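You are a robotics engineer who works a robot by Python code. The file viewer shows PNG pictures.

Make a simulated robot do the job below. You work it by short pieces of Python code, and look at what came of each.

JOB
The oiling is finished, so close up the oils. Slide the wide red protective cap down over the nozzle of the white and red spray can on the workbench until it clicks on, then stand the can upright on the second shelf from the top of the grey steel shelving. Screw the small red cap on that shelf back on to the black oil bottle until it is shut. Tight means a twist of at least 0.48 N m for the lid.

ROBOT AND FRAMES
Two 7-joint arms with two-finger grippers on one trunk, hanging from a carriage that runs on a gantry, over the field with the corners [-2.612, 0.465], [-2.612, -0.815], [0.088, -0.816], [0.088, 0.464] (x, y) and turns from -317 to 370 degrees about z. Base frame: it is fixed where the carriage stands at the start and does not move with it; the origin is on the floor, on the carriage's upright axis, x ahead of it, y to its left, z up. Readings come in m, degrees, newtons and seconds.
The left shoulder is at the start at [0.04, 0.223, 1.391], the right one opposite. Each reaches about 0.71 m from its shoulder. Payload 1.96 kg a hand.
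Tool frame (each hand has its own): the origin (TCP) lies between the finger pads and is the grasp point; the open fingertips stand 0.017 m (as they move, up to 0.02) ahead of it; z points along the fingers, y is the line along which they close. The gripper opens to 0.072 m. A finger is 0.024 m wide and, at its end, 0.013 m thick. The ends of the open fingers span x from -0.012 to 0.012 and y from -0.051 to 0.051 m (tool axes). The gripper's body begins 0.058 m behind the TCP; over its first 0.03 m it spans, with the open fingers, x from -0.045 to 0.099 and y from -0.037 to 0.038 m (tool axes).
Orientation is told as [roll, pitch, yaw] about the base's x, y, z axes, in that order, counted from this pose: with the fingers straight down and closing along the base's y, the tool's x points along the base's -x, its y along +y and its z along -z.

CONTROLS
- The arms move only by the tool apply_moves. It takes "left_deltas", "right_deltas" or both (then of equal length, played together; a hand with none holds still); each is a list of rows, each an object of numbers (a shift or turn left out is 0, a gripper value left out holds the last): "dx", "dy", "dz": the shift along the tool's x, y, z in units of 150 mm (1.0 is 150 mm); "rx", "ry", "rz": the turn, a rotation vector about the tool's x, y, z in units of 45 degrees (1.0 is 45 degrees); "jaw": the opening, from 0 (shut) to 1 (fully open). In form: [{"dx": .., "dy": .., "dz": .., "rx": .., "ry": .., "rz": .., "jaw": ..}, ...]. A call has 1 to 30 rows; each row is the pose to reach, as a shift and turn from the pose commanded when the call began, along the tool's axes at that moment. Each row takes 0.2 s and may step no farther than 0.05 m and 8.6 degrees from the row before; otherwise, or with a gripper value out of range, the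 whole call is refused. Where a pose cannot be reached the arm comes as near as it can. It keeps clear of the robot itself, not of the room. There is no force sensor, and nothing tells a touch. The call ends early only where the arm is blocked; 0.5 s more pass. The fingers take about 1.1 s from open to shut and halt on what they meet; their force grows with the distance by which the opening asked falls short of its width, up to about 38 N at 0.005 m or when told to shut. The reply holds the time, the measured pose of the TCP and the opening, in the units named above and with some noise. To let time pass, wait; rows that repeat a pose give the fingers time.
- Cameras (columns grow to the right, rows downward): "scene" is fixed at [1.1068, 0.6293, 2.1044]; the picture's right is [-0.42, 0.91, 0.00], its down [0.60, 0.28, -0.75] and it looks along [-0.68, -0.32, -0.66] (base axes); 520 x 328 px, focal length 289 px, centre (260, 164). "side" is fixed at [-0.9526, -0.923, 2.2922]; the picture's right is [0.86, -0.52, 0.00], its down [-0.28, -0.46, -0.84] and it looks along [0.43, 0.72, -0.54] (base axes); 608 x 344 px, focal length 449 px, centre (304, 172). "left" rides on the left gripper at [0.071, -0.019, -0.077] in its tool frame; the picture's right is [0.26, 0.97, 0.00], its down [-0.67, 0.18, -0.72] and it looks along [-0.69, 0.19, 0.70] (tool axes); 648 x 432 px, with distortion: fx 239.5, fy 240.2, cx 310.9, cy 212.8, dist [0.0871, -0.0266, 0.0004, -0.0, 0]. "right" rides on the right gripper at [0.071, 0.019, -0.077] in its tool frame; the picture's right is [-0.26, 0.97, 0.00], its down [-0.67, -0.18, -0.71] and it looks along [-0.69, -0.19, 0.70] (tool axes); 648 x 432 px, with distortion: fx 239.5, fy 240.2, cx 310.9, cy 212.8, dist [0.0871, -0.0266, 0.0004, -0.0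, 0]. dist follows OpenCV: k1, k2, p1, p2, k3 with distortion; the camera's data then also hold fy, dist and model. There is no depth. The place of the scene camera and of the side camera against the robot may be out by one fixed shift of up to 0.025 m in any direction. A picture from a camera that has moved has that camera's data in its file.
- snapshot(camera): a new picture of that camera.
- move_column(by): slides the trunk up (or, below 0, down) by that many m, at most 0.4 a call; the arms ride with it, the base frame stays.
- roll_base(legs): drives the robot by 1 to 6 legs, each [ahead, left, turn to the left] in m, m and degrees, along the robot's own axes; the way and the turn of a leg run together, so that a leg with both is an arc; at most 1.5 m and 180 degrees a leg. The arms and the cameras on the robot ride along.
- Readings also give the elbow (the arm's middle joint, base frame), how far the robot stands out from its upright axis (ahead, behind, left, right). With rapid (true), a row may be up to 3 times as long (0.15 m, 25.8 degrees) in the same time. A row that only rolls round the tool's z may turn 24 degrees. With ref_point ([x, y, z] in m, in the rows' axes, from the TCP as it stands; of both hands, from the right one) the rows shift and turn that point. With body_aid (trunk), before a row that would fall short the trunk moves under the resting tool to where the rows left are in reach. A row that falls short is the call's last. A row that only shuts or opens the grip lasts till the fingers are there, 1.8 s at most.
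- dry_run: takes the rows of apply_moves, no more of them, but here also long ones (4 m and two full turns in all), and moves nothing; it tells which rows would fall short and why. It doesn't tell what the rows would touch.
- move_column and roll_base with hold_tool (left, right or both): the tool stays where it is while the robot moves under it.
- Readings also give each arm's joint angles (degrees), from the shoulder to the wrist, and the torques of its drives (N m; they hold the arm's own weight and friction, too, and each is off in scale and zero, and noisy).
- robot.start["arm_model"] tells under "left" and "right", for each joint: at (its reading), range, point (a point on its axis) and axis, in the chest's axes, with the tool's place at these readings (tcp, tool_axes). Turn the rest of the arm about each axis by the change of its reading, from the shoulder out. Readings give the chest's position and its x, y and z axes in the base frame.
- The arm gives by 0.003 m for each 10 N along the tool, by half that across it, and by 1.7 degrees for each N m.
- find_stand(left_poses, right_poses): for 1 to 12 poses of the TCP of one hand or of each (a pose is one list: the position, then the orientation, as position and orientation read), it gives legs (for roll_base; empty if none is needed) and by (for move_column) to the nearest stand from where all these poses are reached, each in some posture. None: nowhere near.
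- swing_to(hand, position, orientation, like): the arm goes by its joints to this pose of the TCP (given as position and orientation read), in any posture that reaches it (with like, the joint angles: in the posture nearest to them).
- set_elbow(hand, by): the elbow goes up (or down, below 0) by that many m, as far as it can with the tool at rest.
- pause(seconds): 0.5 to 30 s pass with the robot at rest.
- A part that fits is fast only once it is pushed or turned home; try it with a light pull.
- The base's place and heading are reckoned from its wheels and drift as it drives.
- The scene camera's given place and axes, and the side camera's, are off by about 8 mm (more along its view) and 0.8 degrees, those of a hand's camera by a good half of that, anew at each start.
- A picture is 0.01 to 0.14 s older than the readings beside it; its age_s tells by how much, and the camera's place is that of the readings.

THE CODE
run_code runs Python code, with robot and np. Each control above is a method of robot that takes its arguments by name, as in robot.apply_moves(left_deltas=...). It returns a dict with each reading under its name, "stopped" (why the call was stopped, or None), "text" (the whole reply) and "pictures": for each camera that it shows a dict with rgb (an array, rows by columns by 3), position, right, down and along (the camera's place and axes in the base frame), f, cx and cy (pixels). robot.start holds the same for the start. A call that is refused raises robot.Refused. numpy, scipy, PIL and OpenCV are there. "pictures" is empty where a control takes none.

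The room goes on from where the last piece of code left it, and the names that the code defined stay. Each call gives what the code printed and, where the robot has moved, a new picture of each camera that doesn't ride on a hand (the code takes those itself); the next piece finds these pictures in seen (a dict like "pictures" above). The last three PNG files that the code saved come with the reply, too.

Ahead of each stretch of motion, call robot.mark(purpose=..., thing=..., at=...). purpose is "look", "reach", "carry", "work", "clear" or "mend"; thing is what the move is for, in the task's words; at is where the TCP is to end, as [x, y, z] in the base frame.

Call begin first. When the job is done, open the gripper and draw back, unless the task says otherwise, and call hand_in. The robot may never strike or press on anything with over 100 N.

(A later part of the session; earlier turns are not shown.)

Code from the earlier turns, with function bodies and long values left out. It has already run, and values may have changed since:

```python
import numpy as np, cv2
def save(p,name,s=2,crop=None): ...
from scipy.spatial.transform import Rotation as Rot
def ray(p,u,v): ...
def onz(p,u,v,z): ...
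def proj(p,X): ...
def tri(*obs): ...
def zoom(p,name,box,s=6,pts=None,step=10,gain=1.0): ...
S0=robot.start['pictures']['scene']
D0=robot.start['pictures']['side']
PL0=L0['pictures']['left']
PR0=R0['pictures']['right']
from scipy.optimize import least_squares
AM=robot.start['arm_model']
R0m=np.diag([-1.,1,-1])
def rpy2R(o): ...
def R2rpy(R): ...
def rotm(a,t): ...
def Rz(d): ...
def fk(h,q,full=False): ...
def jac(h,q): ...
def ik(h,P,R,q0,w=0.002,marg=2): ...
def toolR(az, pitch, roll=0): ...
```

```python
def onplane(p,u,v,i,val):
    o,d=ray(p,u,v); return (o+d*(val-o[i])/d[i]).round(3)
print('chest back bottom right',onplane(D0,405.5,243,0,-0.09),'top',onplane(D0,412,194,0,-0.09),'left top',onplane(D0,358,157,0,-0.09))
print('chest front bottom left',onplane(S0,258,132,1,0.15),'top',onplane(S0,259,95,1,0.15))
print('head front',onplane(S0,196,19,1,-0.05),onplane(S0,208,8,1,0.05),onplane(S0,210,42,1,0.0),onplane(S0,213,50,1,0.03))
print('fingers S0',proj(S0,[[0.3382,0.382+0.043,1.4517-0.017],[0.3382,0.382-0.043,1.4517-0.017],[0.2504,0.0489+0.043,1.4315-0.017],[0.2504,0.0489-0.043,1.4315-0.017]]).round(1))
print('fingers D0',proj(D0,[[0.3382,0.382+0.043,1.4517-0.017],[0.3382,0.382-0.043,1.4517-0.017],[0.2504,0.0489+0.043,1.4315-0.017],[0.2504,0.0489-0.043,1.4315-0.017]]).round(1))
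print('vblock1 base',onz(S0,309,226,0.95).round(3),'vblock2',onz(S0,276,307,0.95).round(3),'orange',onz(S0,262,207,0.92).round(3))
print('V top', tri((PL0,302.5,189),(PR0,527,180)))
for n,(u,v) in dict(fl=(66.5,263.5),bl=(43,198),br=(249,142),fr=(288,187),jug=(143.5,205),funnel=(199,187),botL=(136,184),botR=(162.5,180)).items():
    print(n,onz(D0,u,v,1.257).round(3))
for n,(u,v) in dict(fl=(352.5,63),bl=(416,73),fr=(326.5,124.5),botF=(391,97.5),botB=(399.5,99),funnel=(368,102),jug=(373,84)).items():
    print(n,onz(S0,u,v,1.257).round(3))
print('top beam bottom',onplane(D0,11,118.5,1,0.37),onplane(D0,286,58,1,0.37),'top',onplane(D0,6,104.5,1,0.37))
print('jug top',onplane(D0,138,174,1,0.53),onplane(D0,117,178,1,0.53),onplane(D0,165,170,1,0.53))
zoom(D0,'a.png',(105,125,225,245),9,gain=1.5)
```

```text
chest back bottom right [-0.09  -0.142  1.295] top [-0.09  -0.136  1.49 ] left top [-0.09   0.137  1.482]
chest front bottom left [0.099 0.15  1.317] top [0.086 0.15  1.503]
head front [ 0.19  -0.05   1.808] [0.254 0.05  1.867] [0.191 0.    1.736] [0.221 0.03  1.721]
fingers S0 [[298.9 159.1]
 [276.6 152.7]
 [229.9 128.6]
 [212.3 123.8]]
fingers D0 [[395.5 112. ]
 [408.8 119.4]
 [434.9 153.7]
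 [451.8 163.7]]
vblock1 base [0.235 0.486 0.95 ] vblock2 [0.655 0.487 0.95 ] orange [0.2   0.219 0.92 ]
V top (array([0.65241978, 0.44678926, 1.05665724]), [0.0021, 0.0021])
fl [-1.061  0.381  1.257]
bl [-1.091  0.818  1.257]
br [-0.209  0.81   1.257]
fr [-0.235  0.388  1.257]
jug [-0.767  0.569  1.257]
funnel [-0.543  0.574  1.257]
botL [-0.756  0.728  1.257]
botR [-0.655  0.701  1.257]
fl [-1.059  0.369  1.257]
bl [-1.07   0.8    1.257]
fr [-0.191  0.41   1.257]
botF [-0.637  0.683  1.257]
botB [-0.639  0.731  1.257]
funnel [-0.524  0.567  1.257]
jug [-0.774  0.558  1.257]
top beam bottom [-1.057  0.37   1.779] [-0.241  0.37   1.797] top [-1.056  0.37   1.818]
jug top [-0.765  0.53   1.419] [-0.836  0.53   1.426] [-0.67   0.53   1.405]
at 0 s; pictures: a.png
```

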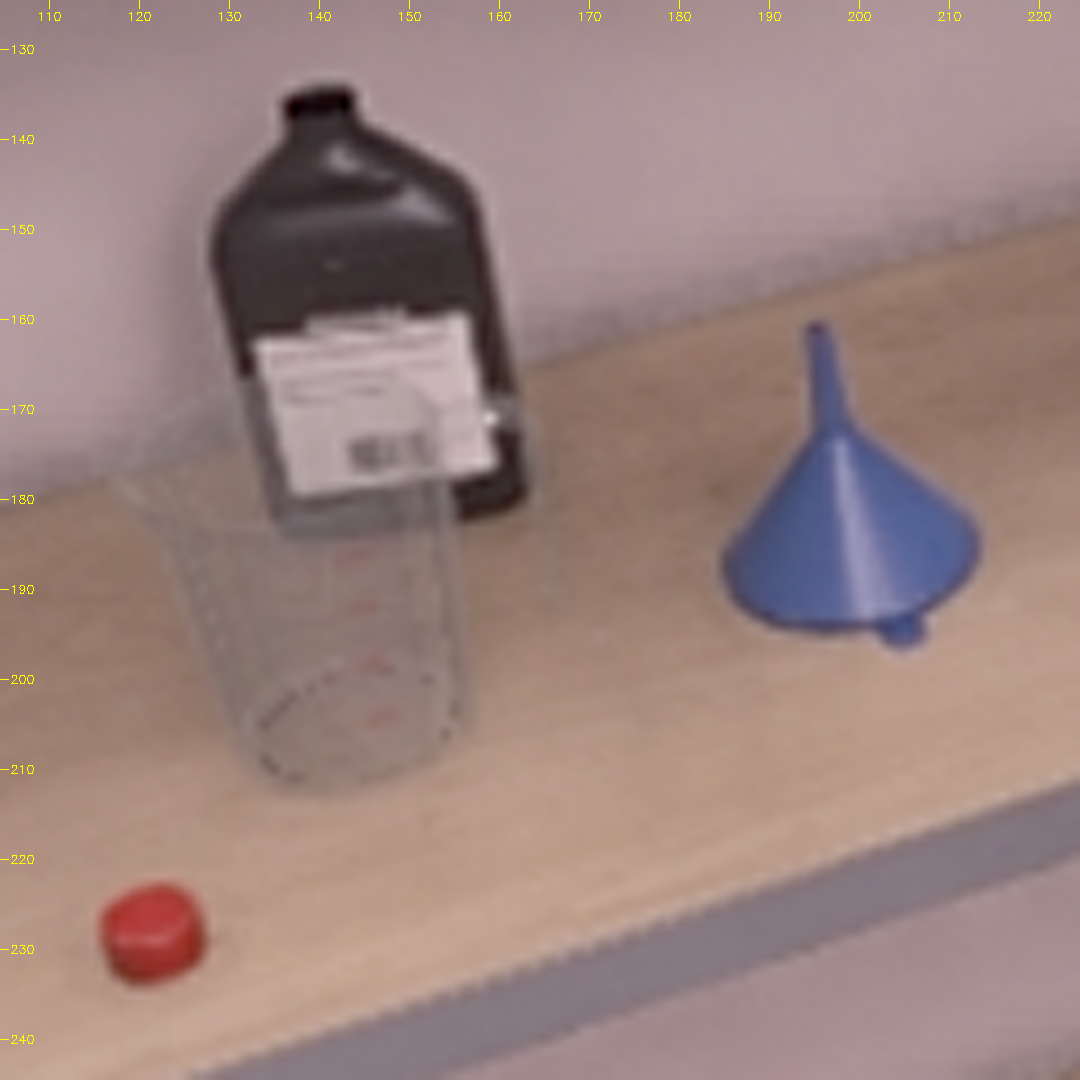

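```python
g=[[x,y,z] for x in (0.1,0.15,0.2,0.25) for y in (-0.05,) for z in (1.7,1.75,1.8,1.85,1.9)]
zoom(D0,'a.png',(370,0,530,150),7,gain=1.5,pts=proj(D0,g))
zoom(S0,'b.png',(180,0,280,80),10,gain=1.5,pts=proj(S0,[[x,0.05,z] for x,_,z in g])+[0,-3.5])
print(proj(D0,g).round(0).tolist())
print((proj(S0,[[x,0.05,z] for x,_,z in g])+[0,-3.5]).round(0).tolist())
```

```text
[[447.0, 107.0], [450.0, 92.0], [453.0, 77.0], [456.0, 61.0], [459.0, 44.0], [459.0, 104.0], [462.0, 89.0], [465.0, 74.0], [468.0, 58.0], [471.0, 41.0], [469.0, 101.0], [473.0, 86.0], [476.0, 71.0], [479.0, 55.0], [483.0, 39.0], [480.0, 97.0], [483.0, 83.0], [487.0, 68.0], [490.0, 52.0], [494.0, 36.0]]
[[234.0, 42.0], [234.0, 29.0], [233.0, 15.0], [232.0, -0.0], [231.0, -16.0], [228.0, 47.0], [227.0, 33.0], [226.0, 18.0], [225.0, 3.0], [224.0, -14.0], [221.0, 51.0], [220.0, 37.0], [219.0, 22.0], [217.0, 6.0], [216.0, -11.0], [214.0, 56.0], [213.0, 42.0], [211.0, 26.0], [209.0, 10.0], [207.0, -8.0]]
at 0 s; pictures: a.png, b.png
```

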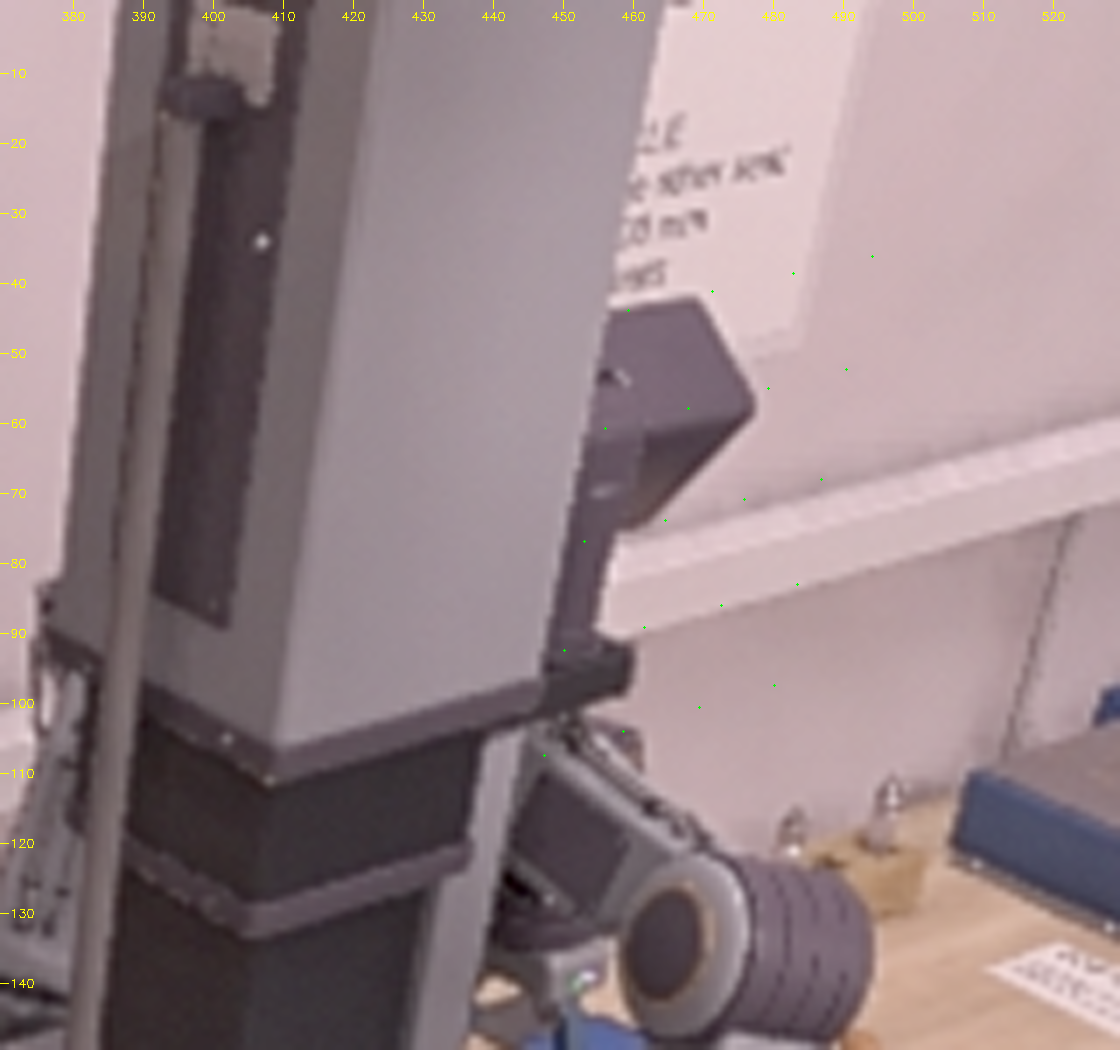

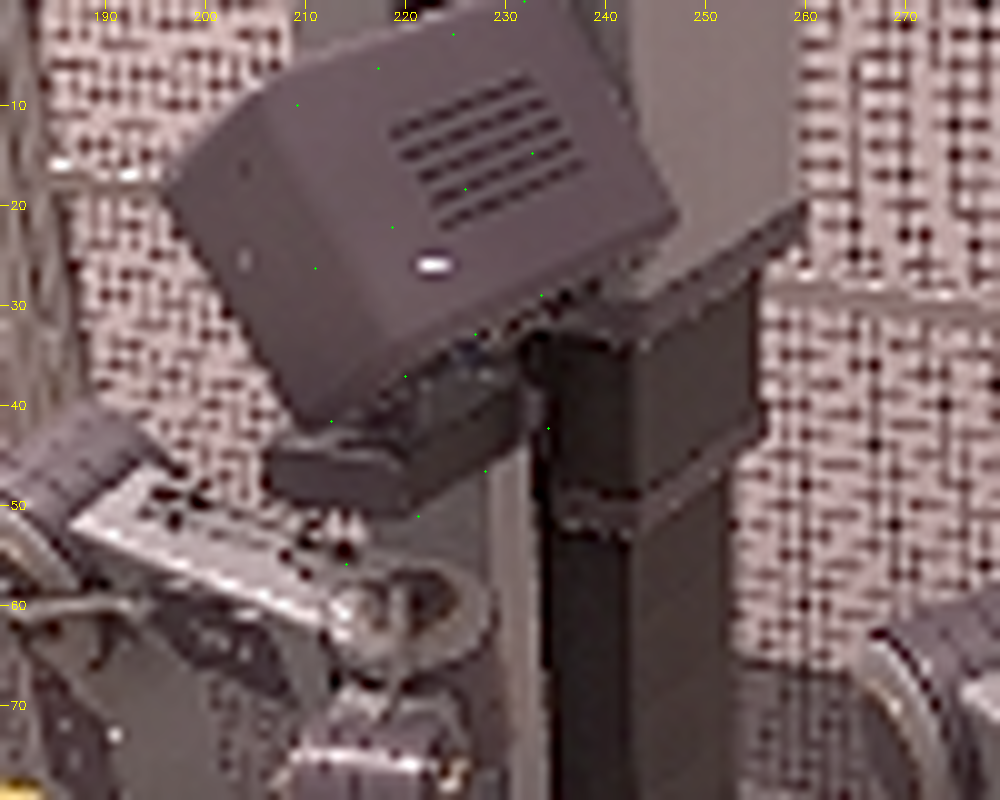

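```python
def tochest(st,P,R):
    x,y,th,cz=st;Q=Rz(th).T
    return Q@(np.array(P)-[x,y,cz]),Q@R
rng=np.random.default_rng(0)
def sols(h,st,P,R,n=10,seeds=()):
    p,r=tochest(st,P,R);out=[]
    lo=np.array(AM[h]['range'])[:,0];hi=np.array(AM[h]['range'])[:,1]
    for i in range(n+len(seeds)):
        q0=np.array(seeds[i]) if i<len(seeds) else lo+(hi-lo)*rng.uniform(0.15,0.85,7)
        q,e,a=ik(h,p,r,q0)
        if e<0.001 and a<0.5:
            m=np.minimum(q-lo,hi-q); out.append((m.min(),q))
    return sorted(out,key=lambda t:-t[0])
def world(h,st,q):
    P,RR,pts,ax=fk(h,q,True);x,y,th,cz=st
    return (Rz(th)@np.vstack([pts,P]).T).T+[x,y,cz]
def show(h,st,P,R,n=8,k=2,seeds=()):
    s=sols(h,st,P,R,n,seeds)
    if not s: print('   none');return
    for m,q in s[:k]: print('  ',round(m),q.round(0),'elbow',world(h,st,q)[3].round(2))
for st in [(0.085,0.15,0,1.15),(0.085,0.2,0,1.15),(0.085,0.15,10,1.15),(0.085,0.1,15,1.15)]:
    print(st)
    for roll in (0,180):
        print(' right can roll',roll);show('right',st,[0.756,0.178,0.995],toolR(12,18,roll),6,1)
    for tilt in (90,75,65):
        print(' left cap',tilt);show('left',st,[0.647,0.276,0.945],toolR(-10,tilt),4,1)
```

```text
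(0.085, 0.15, 0, 1.15)
 right can roll 0
   16 [ 76.  -7.  97.  33.   6.  29. -97.] elbow [ 0.37 -0.01  1.09]
 right can roll 180
   15 [81. -8. 84. 32. 10. 28. 98.] elbow [ 0.38 -0.01  1.11]
 left cap 90
   13 [101. -10.   1.  27.  -4. -73.   4.] elbow [0.38 0.33 1.17]
 left cap 75
   23 [112.  -0.  33.  55.  39. -36. -30.] elbow [0.38 0.36 1.22]
 left cap 65
   21 [120.  -2.  19.  73.  16. -22. -11.] elbow [0.36 0.36 1.26]
(0.085, 0.2, 0, 1.15)
 right can roll 0
   28 [ 84.   5.  80.  48.  10.  30. -77.] elbow [ 0.38 -0.02  1.12]
 right can roll 180
   29 [80.  6. 89. 49.  9. 31. 93.] elbow [ 0.38 -0.02  1.1 ]
 left cap 90
   none
 left cap 75
   14 [104.  -9.  44.  37.  55. -35. -41.] elbow [0.38 0.36 1.19]
 left cap 65
   15 [118.  -8.  23.  68.  20. -24.  -8.] elbow [0.36 0.38 1.25]
(0.085, 0.15, 10, 1.15)
 right can roll 0
   34 [ 92.  11.  65.  59.  17.  38. -55.] elbow [ 0.42 -0.04  1.15]
 right can roll 180
   39 [76. 16. 96. 60.  7. 43. 89.] elbow [ 0.42 -0.06  1.09]
 left cap 90
   none
 left cap 75
   4 [103. -19.  12.  32.  13. -54. -11.] elbow [0.34 0.33 1.18]
 left cap 65
   14 [ 98.  -9.  66.  33.  58. -14. -60.] elbow [0.35 0.36 1.17]
(0.085, 0.1, 15, 1.15)
 right can roll 0
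   29 [ 97.   6.  56.  56.  24.  37. -39.] elbow [ 0.43 -0.04  1.16]
 right can roll 180
   35 [ 67.  12. 110.  58.  -2.  48.  70.] elbow [ 0.42 -0.07  1.06]
 left cap 90
   none
 left cap 75
   none
 left cap 65
   10 [107. -13.  26.  44.  22. -36. -27.] elbow [0.32 0.32 1.2 ]
at 0 s; pictures: none, as the robot has not moved
```

```python
zoom(PL0,'a.png',(130,115,450,360),4,gain=2.2,step=20)
zoom(PR0,'b.png',(175,110,495,355),4,gain=2.2,step=20)
def camtool(p,pos,ori):
    R=rpy2R(ori);q=dict(p)
    q['position']=R.T@(np.array(p['position'])-pos)
    for k in('right','down','along'): q[k]=R.T@np.array(p[k])
    return q
CL=camtool(PL0,robot.start['left_position'],robot.start['left_orientation']);CR=camtool(PR0,robot.start['right_position'],robot.start['right_orientation'])
for c in (CL,CR): print({k:np.round(c[k],4) for k in('position','right','down','along')})
print(proj(CL,[[x,y,z] for x in(.012,-.012) for y in(-.036,.036) for z in (.017,0,-.017)]).round(0).tolist())
```

```text
{'position': array([ 0.0721, -0.0197, -0.0793]), 'right': array([ 0.2623,  0.965 , -0.0034]), 'down': array([-0.6764,  0.1813, -0.7138]), 'along': array([-0.6883,  0.1896,  0.7003])}
{'position': array([ 0.0719,  0.0178, -0.0755]), 'right': array([-0.2604,  0.9656, -0.0015]), 'down': array([-0.6749, -0.1832, -0.7148]), 'along': array([-0.6905, -0.1851,  0.6993])}
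[[238.0, 141.0], [229.0, 164.0], [217.0, 193.0], [387.0, 176.0], [396.0, 200.0], [407.0, 229.0], [236.0, 183.0], [228.0, 207.0], [217.0, 236.0], [367.0, 210.0], [372.0, 233.0], [379.0, 262.0]]
at 0 s; pictures: a.png, b.png
```

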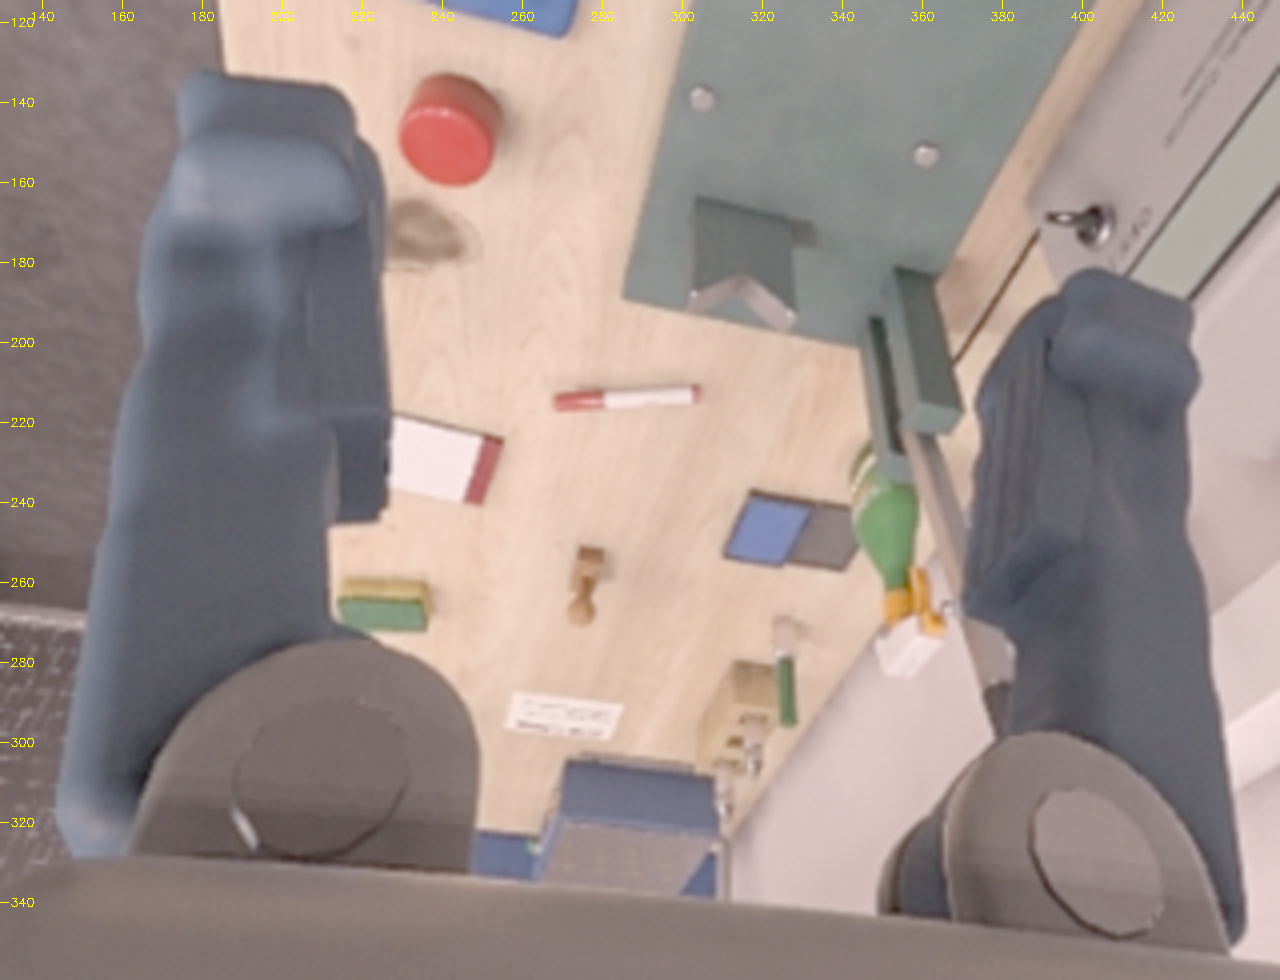

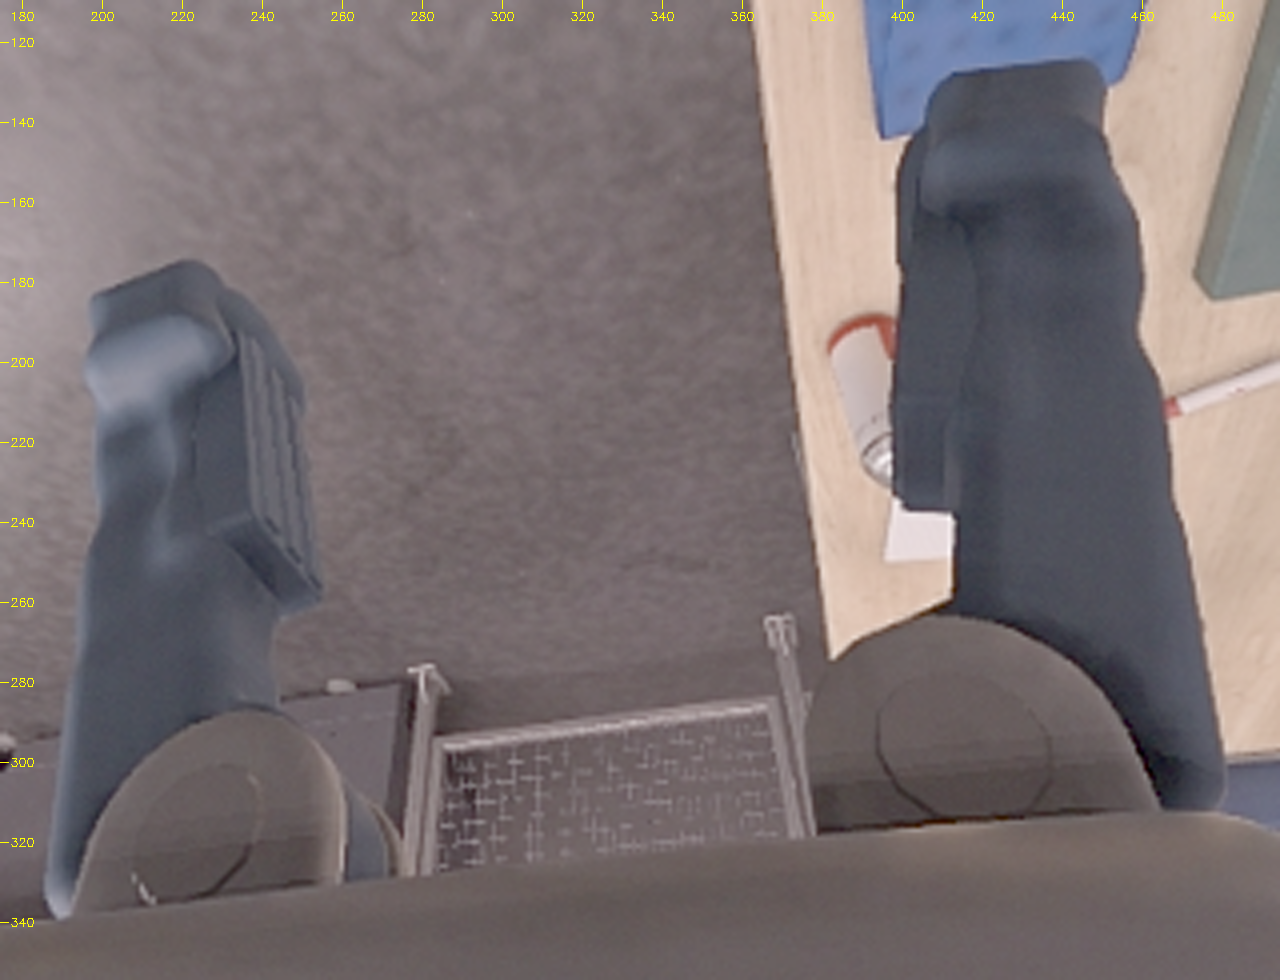

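```python
print('R cam, -y finger near edge',onplane(CR,234,193,0,0.009),onplane(CR,237,238,0,0.009),'far',onplane(CR,250,208,0,-0.009),onplane(CR,254,257,0,-0.009))
print('R cam, +y finger near edge',onplane(CR,401,147,0,0.009),onplane(CR,398,208,0,0.009),onplane(CR,399,235,0,-0.009))
print('L cam, +y finger near edge',onplane(CL,391,199,0,0.009),onplane(CL,386,249,0,0.009),'far',onplane(CL,374,214,0,-0.009),onplane(CL,370,266,0,-0.009))
print('L cam, -y finger near edge',onplane(CL,222,152,0,0.009),onplane(CL,226,217,0,0.009),onplane(CL,225,243,0,-0.009))
print('pivots L',onplane(CL,210,308,0,0.018),onplane(CL,403,330,0,0.018),'R',onplane(CR,224,319,0,0.018),onplane(CR,415,298,0,0.018))
```

```text
R cam, -y finger near edge [ 0.009 -0.037  0.011] [ 0.009 -0.028 -0.018] far [-0.009 -0.039  0.019] [-0.009 -0.03  -0.014]
R cam, +y finger near edge [0.009 0.041 0.017] [ 0.009  0.031 -0.017] [-0.009  0.032 -0.015]
L cam, +y finger near edge [0.009 0.036 0.004] [ 0.009  0.026 -0.026] far [-0.009  0.038  0.011] [-0.009  0.029 -0.022]
L cam, -y finger near edge [ 0.009 -0.041  0.011] [ 0.009 -0.031 -0.024] [-0.009 -0.032 -0.022]
pivots L [ 0.018 -0.027 -0.058] [ 0.018  0.018 -0.058] R [ 0.018 -0.019 -0.052] [ 0.018  0.026 -0.052]
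at 0 s; pictures: none, as the robot has not moved
```

```python
for i in range(4):
    s=robot.snapshot(camera='left');p=s['pictures']['left'];print(p['position'],p['along'],p['right'],p['age_s'],s['taken'] if i==0 else '')
qL=[104,-9,30,45,30,-40,-30];qR=[80,6,89,49,9,31,93]
for st in [(0.086,0.17,0,1.15),(0.086,0.2,0,1.15),(0.086,0.2,-4,1.15),(0.086,0.24,-6,1.15),(0.086,0.2,0,1.17)]:
    print(st)
    print(' right can');show('right',st,[0.746,0.175,0.987],toolR(20,6,180),3,1,[qR])
    for tilt in (80,75):
        print(' left cap',tilt);show('left',st,[0.647,0.276,0.95],toolR(-25,tilt),2,1,[qL])
    print(' right hold');show('right',st,[0.60,0.2,0.987],toolR(45,6,180),3,1,[qR])
    print(' left above');show('left',st,[0.607,0.207,1.125],toolR(-45,77),2,1,[qL])
```

```text
[0.266  0.3624 1.5309] [ 0.6895  0.1884 -0.6994] [-0.2623  0.965   0.0013] 0.079 
[0.266  0.3624 1.5309] [ 0.6895  0.1884 -0.6994] [-0.2623  0.965   0.0013] 0.079 
[0.266  0.3624 1.5309] [ 0.6895  0.1884 -0.6994] [-0.2623  0.965   0.0013] 0.079 
[0.266  0.3624 1.5309] [ 0.6895  0.1884 -0.6994] [-0.2623  0.965   0.0013] 0.079 
(0.086, 0.17, 0, 1.15)
 right can
   28 [ 71.   5.  89.  48. -13.  22.  79.] elbow [ 0.37 -0.05  1.06]
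 left cap 80
   17 [108.  -6.  29.  43.  38. -50. -45.] elbow [0.38 0.35 1.21]
 left cap 75
   23 [107.   0.  45.  47.  50. -35. -55.] elbow [0.38 0.37 1.21]
 right hold
   50 [ 75.  29.  77.  94. -19.  20.  76.] elbow [ 0.36 -0.15  1.08]
 left above
   12 [132. -11.  29.  49.  29. -69. -48.] elbow [0.33 0.33 1.3 ]
(0.086, 0.2, 0, 1.15)
 right can
   34 [ 75.  11.  81.  53. -14.  23.  87.] elbow [ 0.38 -0.05  1.08]
 left cap 80
   11 [108. -12.  23.  41.  29. -53. -34.] elbow [0.37 0.36 1.2 ]
 left cap 75
   17 [107.  -6.  40.  45.  45. -39. -49.] elbow [0.38 0.38 1.21]
 right hold
   47 [ 71.  35.  81.  97. -16.  17.  74.] elbow [ 0.34 -0.15  1.07]
 left above
   7 [130. -16.  27.  44.  24. -72. -40.] elbow [0.33 0.34 1.29]
(0.086, 0.2, -4, 1.15)
 right can
   25 [ 74.   2.  81.  43. -13.  18.  88.] elbow [ 0.36 -0.03  1.08]
 left cap 80
   19 [111.  -4.  28.  51.  35. -47. -37.] elbow [0.39 0.37 1.22]
 left cap 75
   27 [107.   4.  52.  51.  56. -28. -55.] elbow [0.4  0.4  1.21]
 right hold
   51 [ 76.  28.  76.  92. -18.  15.  78.] elbow [ 0.34 -0.14  1.08]
 left above
   13 [133. -10.  31.  51.  35. -67. -48.] elbow [0.34 0.35 1.31]
(0.086, 0.24, -6, 1.15)
 right can
   29 [ 74.   6.  82.  45. -13.  14.  87.] elbow [ 0.35 -0.01  1.08]
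 left cap 80
   15 [111.  -8.  27.  48.  34. -48. -32.] elbow [0.39 0.38 1.22]
 left cap 75
   20 [114.  -3.  31.  58.  33. -38. -31.] elbow [0.39 0.4  1.23]
 right hold
   52 [ 80.  31.  70.  92. -21.  10.  82.] elbow [ 0.32 -0.12  1.1 ]
 left above
   9 [134. -14.  19.  51.   2. -69. -18.] elbow [0.34 0.37 1.31]
(0.086, 0.2, 0, 1.17)
 right can
   32 [ 72.   9.  80.  49. -17.  21.  87.] elbow [ 0.37 -0.04  1.09]
 left cap 80
   11 [105. -12.  23.  40.  29. -52. -34.] elbow [0.38 0.36 1.21]
 left cap 75
   17 [102.  -6.  47.  38.  53. -34. -57.] elbow [0.38 0.38 1.2 ]
 right hold
   50 [ 77.  32.  68.  94. -26.  17.  79.] elbow [ 0.35 -0.14  1.11]
 left above
   8 [130. -15.  29.  47.  25. -67. -41.] elbow [0.33 0.34 1.31]
at 0 s; pictures: none, as the robot has not moved
```

```python
LOG=[]
def grab(r,tag,cams=('left','right')):
    e={'tag':tag,'r':{k:v for k,v in r.items() if k not in('pictures','text')}}
    for c in cams: e[c]=robot.snapshot(camera=c)['pictures'][c]
    LOG.append(e);return e
def brief(r):
    for k in ('stopped','time','left_position','left_orientation','left_finger_gap','left_joint angles','left_joint torques','left_elbow','right_position','right_orientation','right_finger_gap','right_joint angles','right_joint torques','right_elbow','robot x, y, heading','chest position'):
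        if k in r: print(k,':',r[k])
LOG.append({'tag':'start','r':{k:v for k,v in robot.start.items() if k not in('pictures','text','arm_model')},'left':PL0,'right':PR0})
robot.mark(purpose='reach',thing='wide red protective cap and spray can',at=[0.647,0.276,0.95])
r=robot.roll_base(legs=[[0.084,0.17,0]]);print(r['text']);grab(r,'base1')
r=robot.move_column(by=-0.23);print(r['text']);e=grab(r,'col1')
save(e['left'],'l.png');save(e['right'],'r.png')
```

```text
time: 1.4
left_position: [0.4224, 0.553, 1.453]
left_orientation: [-0.1, -0.1, 0.1]
left_finger_gap: 0.0721
left_joint angles: [162.5, 1.4, -49.6, 82.9, -66.8, -76.5, 17.7]
left_joint torques: [11.83, -4.15, -0.68, -4.48, -0.03, -0.05, -0.04]
left_elbow: [0.2205, 0.4201, 1.6348]
right_position: [0.3364, 0.219, 1.4323]
right_orientation: [0.0, 0.0, 0.0]
right_finger_gap: 0.072
right_joint angles: [161.2, -6.9, 74.2, 87.2, 61.8, -71.5, 13.2]
right_joint torques: [6.44, 6.95, 1.12, -6.66, 0.1, -0.09, 0.04]
right_elbow: [0.2133, 0.0045, 1.629]
trunk travel left (down, up): [-0.714, 0.126]
robot x, y, heading: [0.0859, 0.1674, 0.1]
stands out: [0.383, 0.094, 0.448, 0.278]
chest position: [0.0861, 0.1702, 1.3903]
chest axes: [[1.0, 0.0014, 0.0007], [-0.0014, 1.0, 0.0011], [-0.0007, -0.0011, 1.0]]
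time: 4.7
left_position: [0.4226, 0.5525, 1.2235]
left_orientation: [-0.1, -0.1, 0.1]
left_finger_gap: 0.0721
left_joint angles: [162.4, 1.0, -49.9, 83.5, -66.1, -76.0, 16.8]
left_joint torques: [11.2, -4.01, -1.07, -4.11, -0.04, 0.11, -0.09]
left_elbow: [0.2208, 0.4202, 1.4066]
right_position: [0.3359, 0.2184, 1.2024]
right_orientation: [0.0, 0.0, 0.0]
right_finger_gap: 0.072
right_joint angles: [160.9, -6.7, 74.4, 87.5, 61.6, -71.1, 13.6]
right_joint torques: [5.62, 7.42, 1.33, -6.42, 0.07, 0.03, 0.06]
right_elbow: [0.2162, 0.0044, 1.3985]
trunk travel left (down, up): [-0.484, 0.356]
robot x, y, heading: [0.0859, 0.1674, 0.1]
stands out: [0.382, 0.094, 0.446, 0.279]
chest position: [0.0848, 0.1702, 1.1633]
chest axes: [[1.0, 0.0014, 0.0001], [-0.0014, 1.0, 0.0], [-0.0001, 0.0, 1.0]]
at 5 s; pictures: scene, side, l.png, r.png
```

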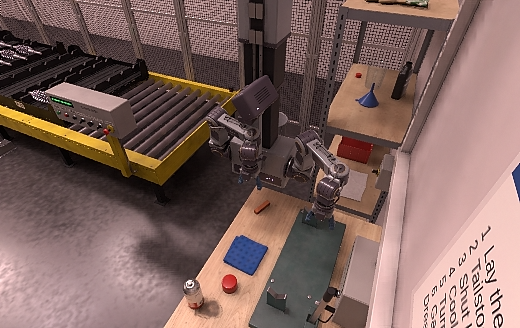

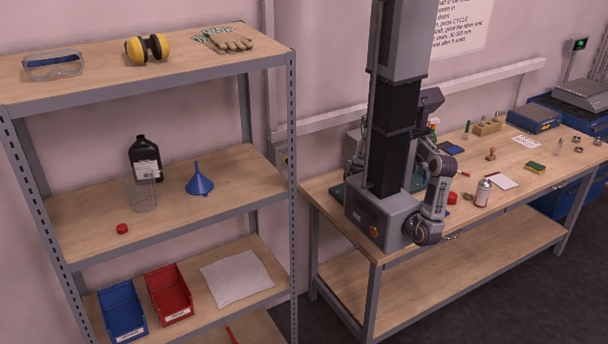

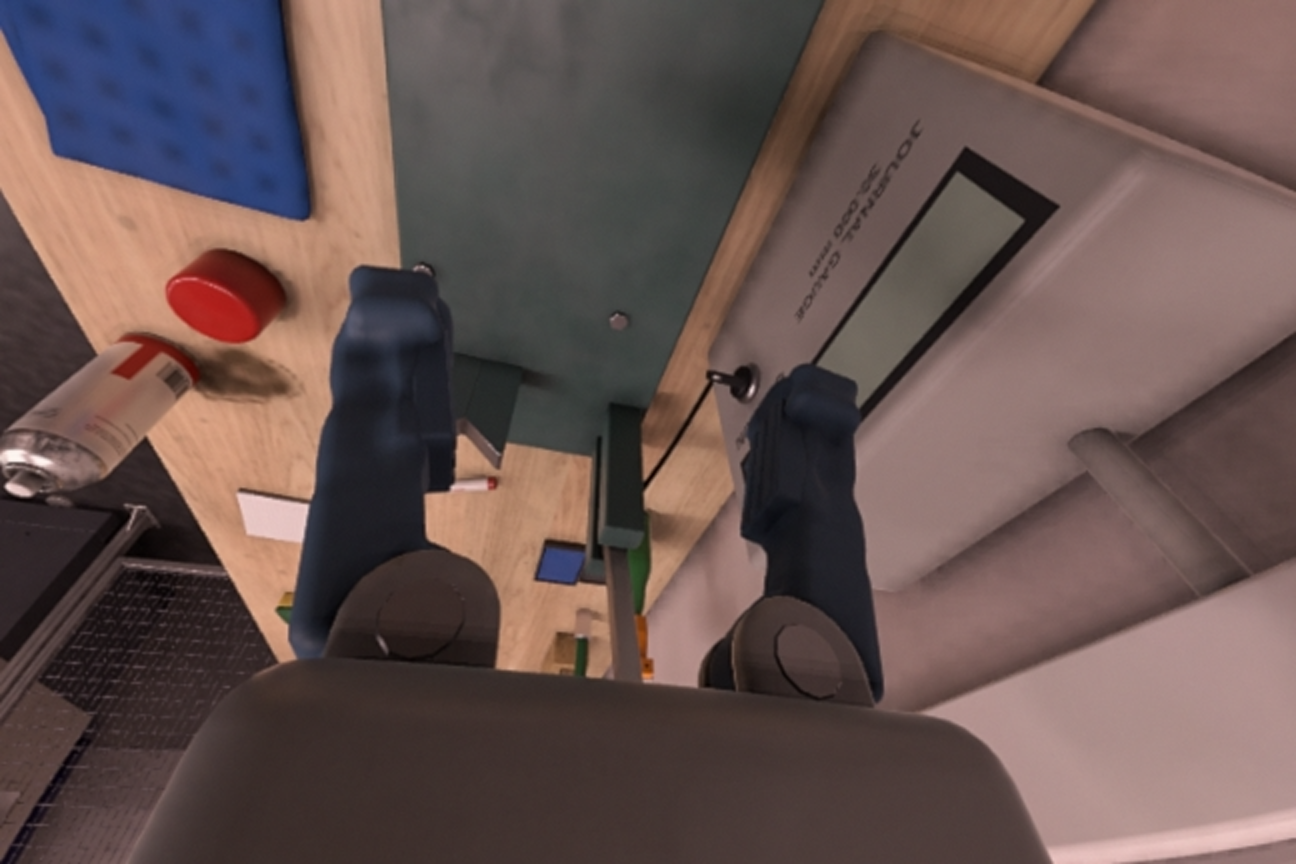

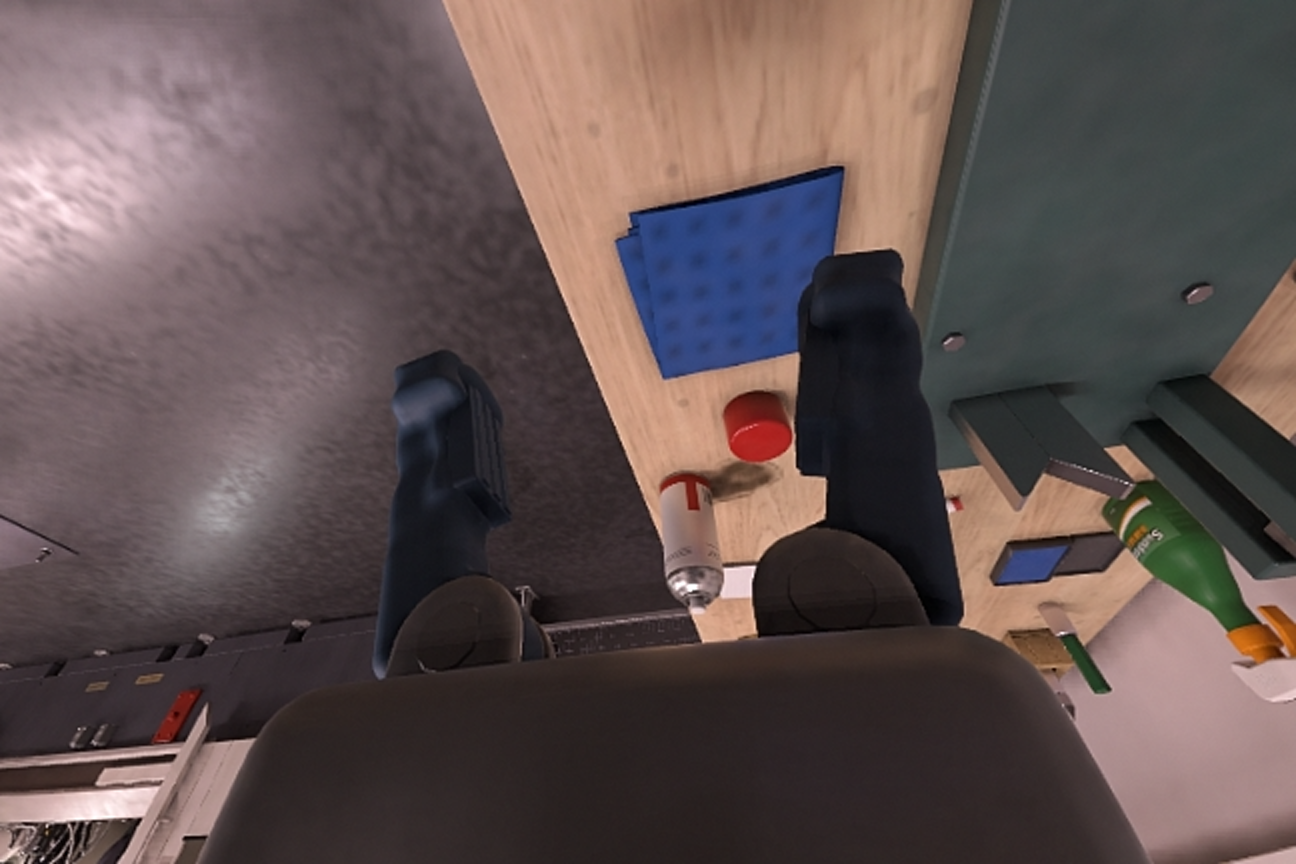

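```python
e=LOG[-1]
zoom(e['left'],'a.png',(0,110,160,260),7,gain=1.3)
zoom(e['right'],'b.png',(310,185,410,315),9,gain=1.3)
save(np.hstack([LOG[1]['left']['rgb'],LOG[1]['right']['rgb']]),'c.png',1)
```

```text
at 5 s; pictures: a.png, b.png, c.png
```

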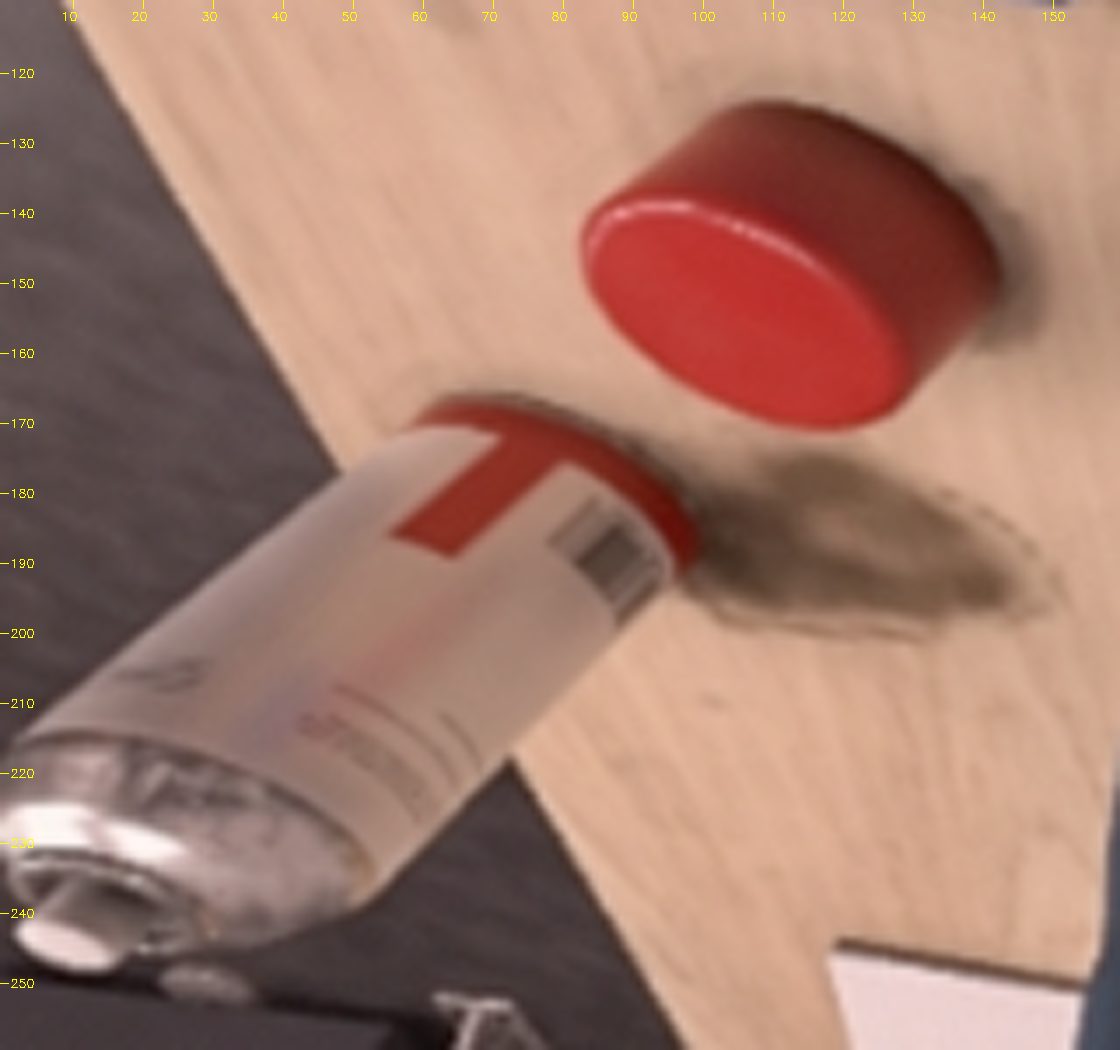

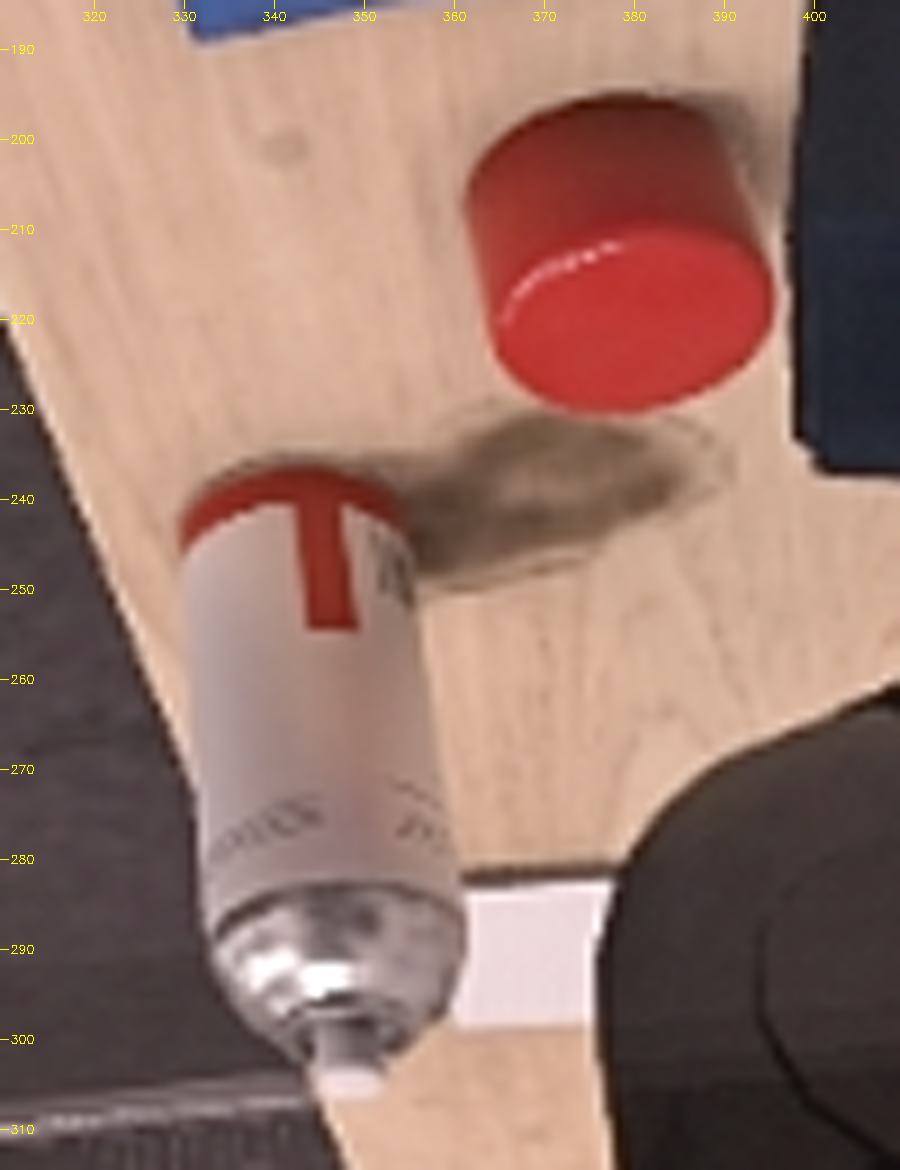

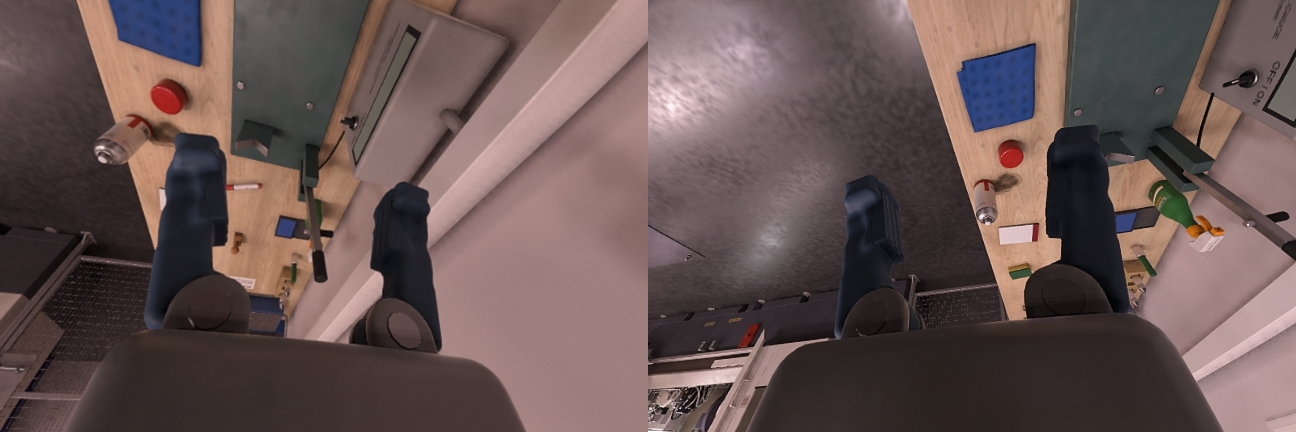

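```python
def ortho(p,z,x0,x1,y0,y1,res=0.001):
    xs=np.arange(x0,x1,res);ys=np.arange(y0,y1,res)
    X,Y=np.meshgrid(xs,ys);W=np.stack([X.ravel(),Y.ravel(),np.full(X.size,z)],1)
    uv=proj(p,W).astype(np.float32)
    D=W-p['position'];c=D@p['along']/np.linalg.norm(D,axis=1)
    uv[c<0.5]=-100
    return cv2.remap(p['rgb'],uv[:,0].reshape(X.shape),uv[:,1].reshape(X.shape),cv2.INTER_CUBIC),uv.reshape(X.shape+(2,))
ims=[ortho(e[c],0.915,0.3,1.0,0.1,0.52)[0] for e in LOG for c in('left','right')]
save(np.vstack([np.hstack(ims[i:i+2]) for i in(0,2,4)]),'a.png',1)
print('nozzle',tri((LOG[2]['left'],9,245),(LOG[2]['right'],348.3,304.8)))
print('stripe',tri((LOG[2]['left'],55,186),(LOG[2]['right'],343.6,254.6)),tri((LOG[2]['left'],64.6,189.4),(LOG[2]['right'],349.3,254.6)))
print('captop',tri((LOG[2]['left'],106,154.5),(LOG[2]['right'],380,220.3)))
```

```text
nozzle (array([0.75948754, 0.18361873, 1.06708947]), [0.0032, 0.0032])
stripe (array([0.72861861, 0.18932204, 0.96581139]), [0.0028, 0.0028]) (array([0.73207732, 0.20176763, 0.9661649 ]), [0.0032, 0.0032])
captop (array([0.64777292, 0.27776948, 0.95289909]), [0.0028, 0.0028])
at 5 s; pictures: a.png
```

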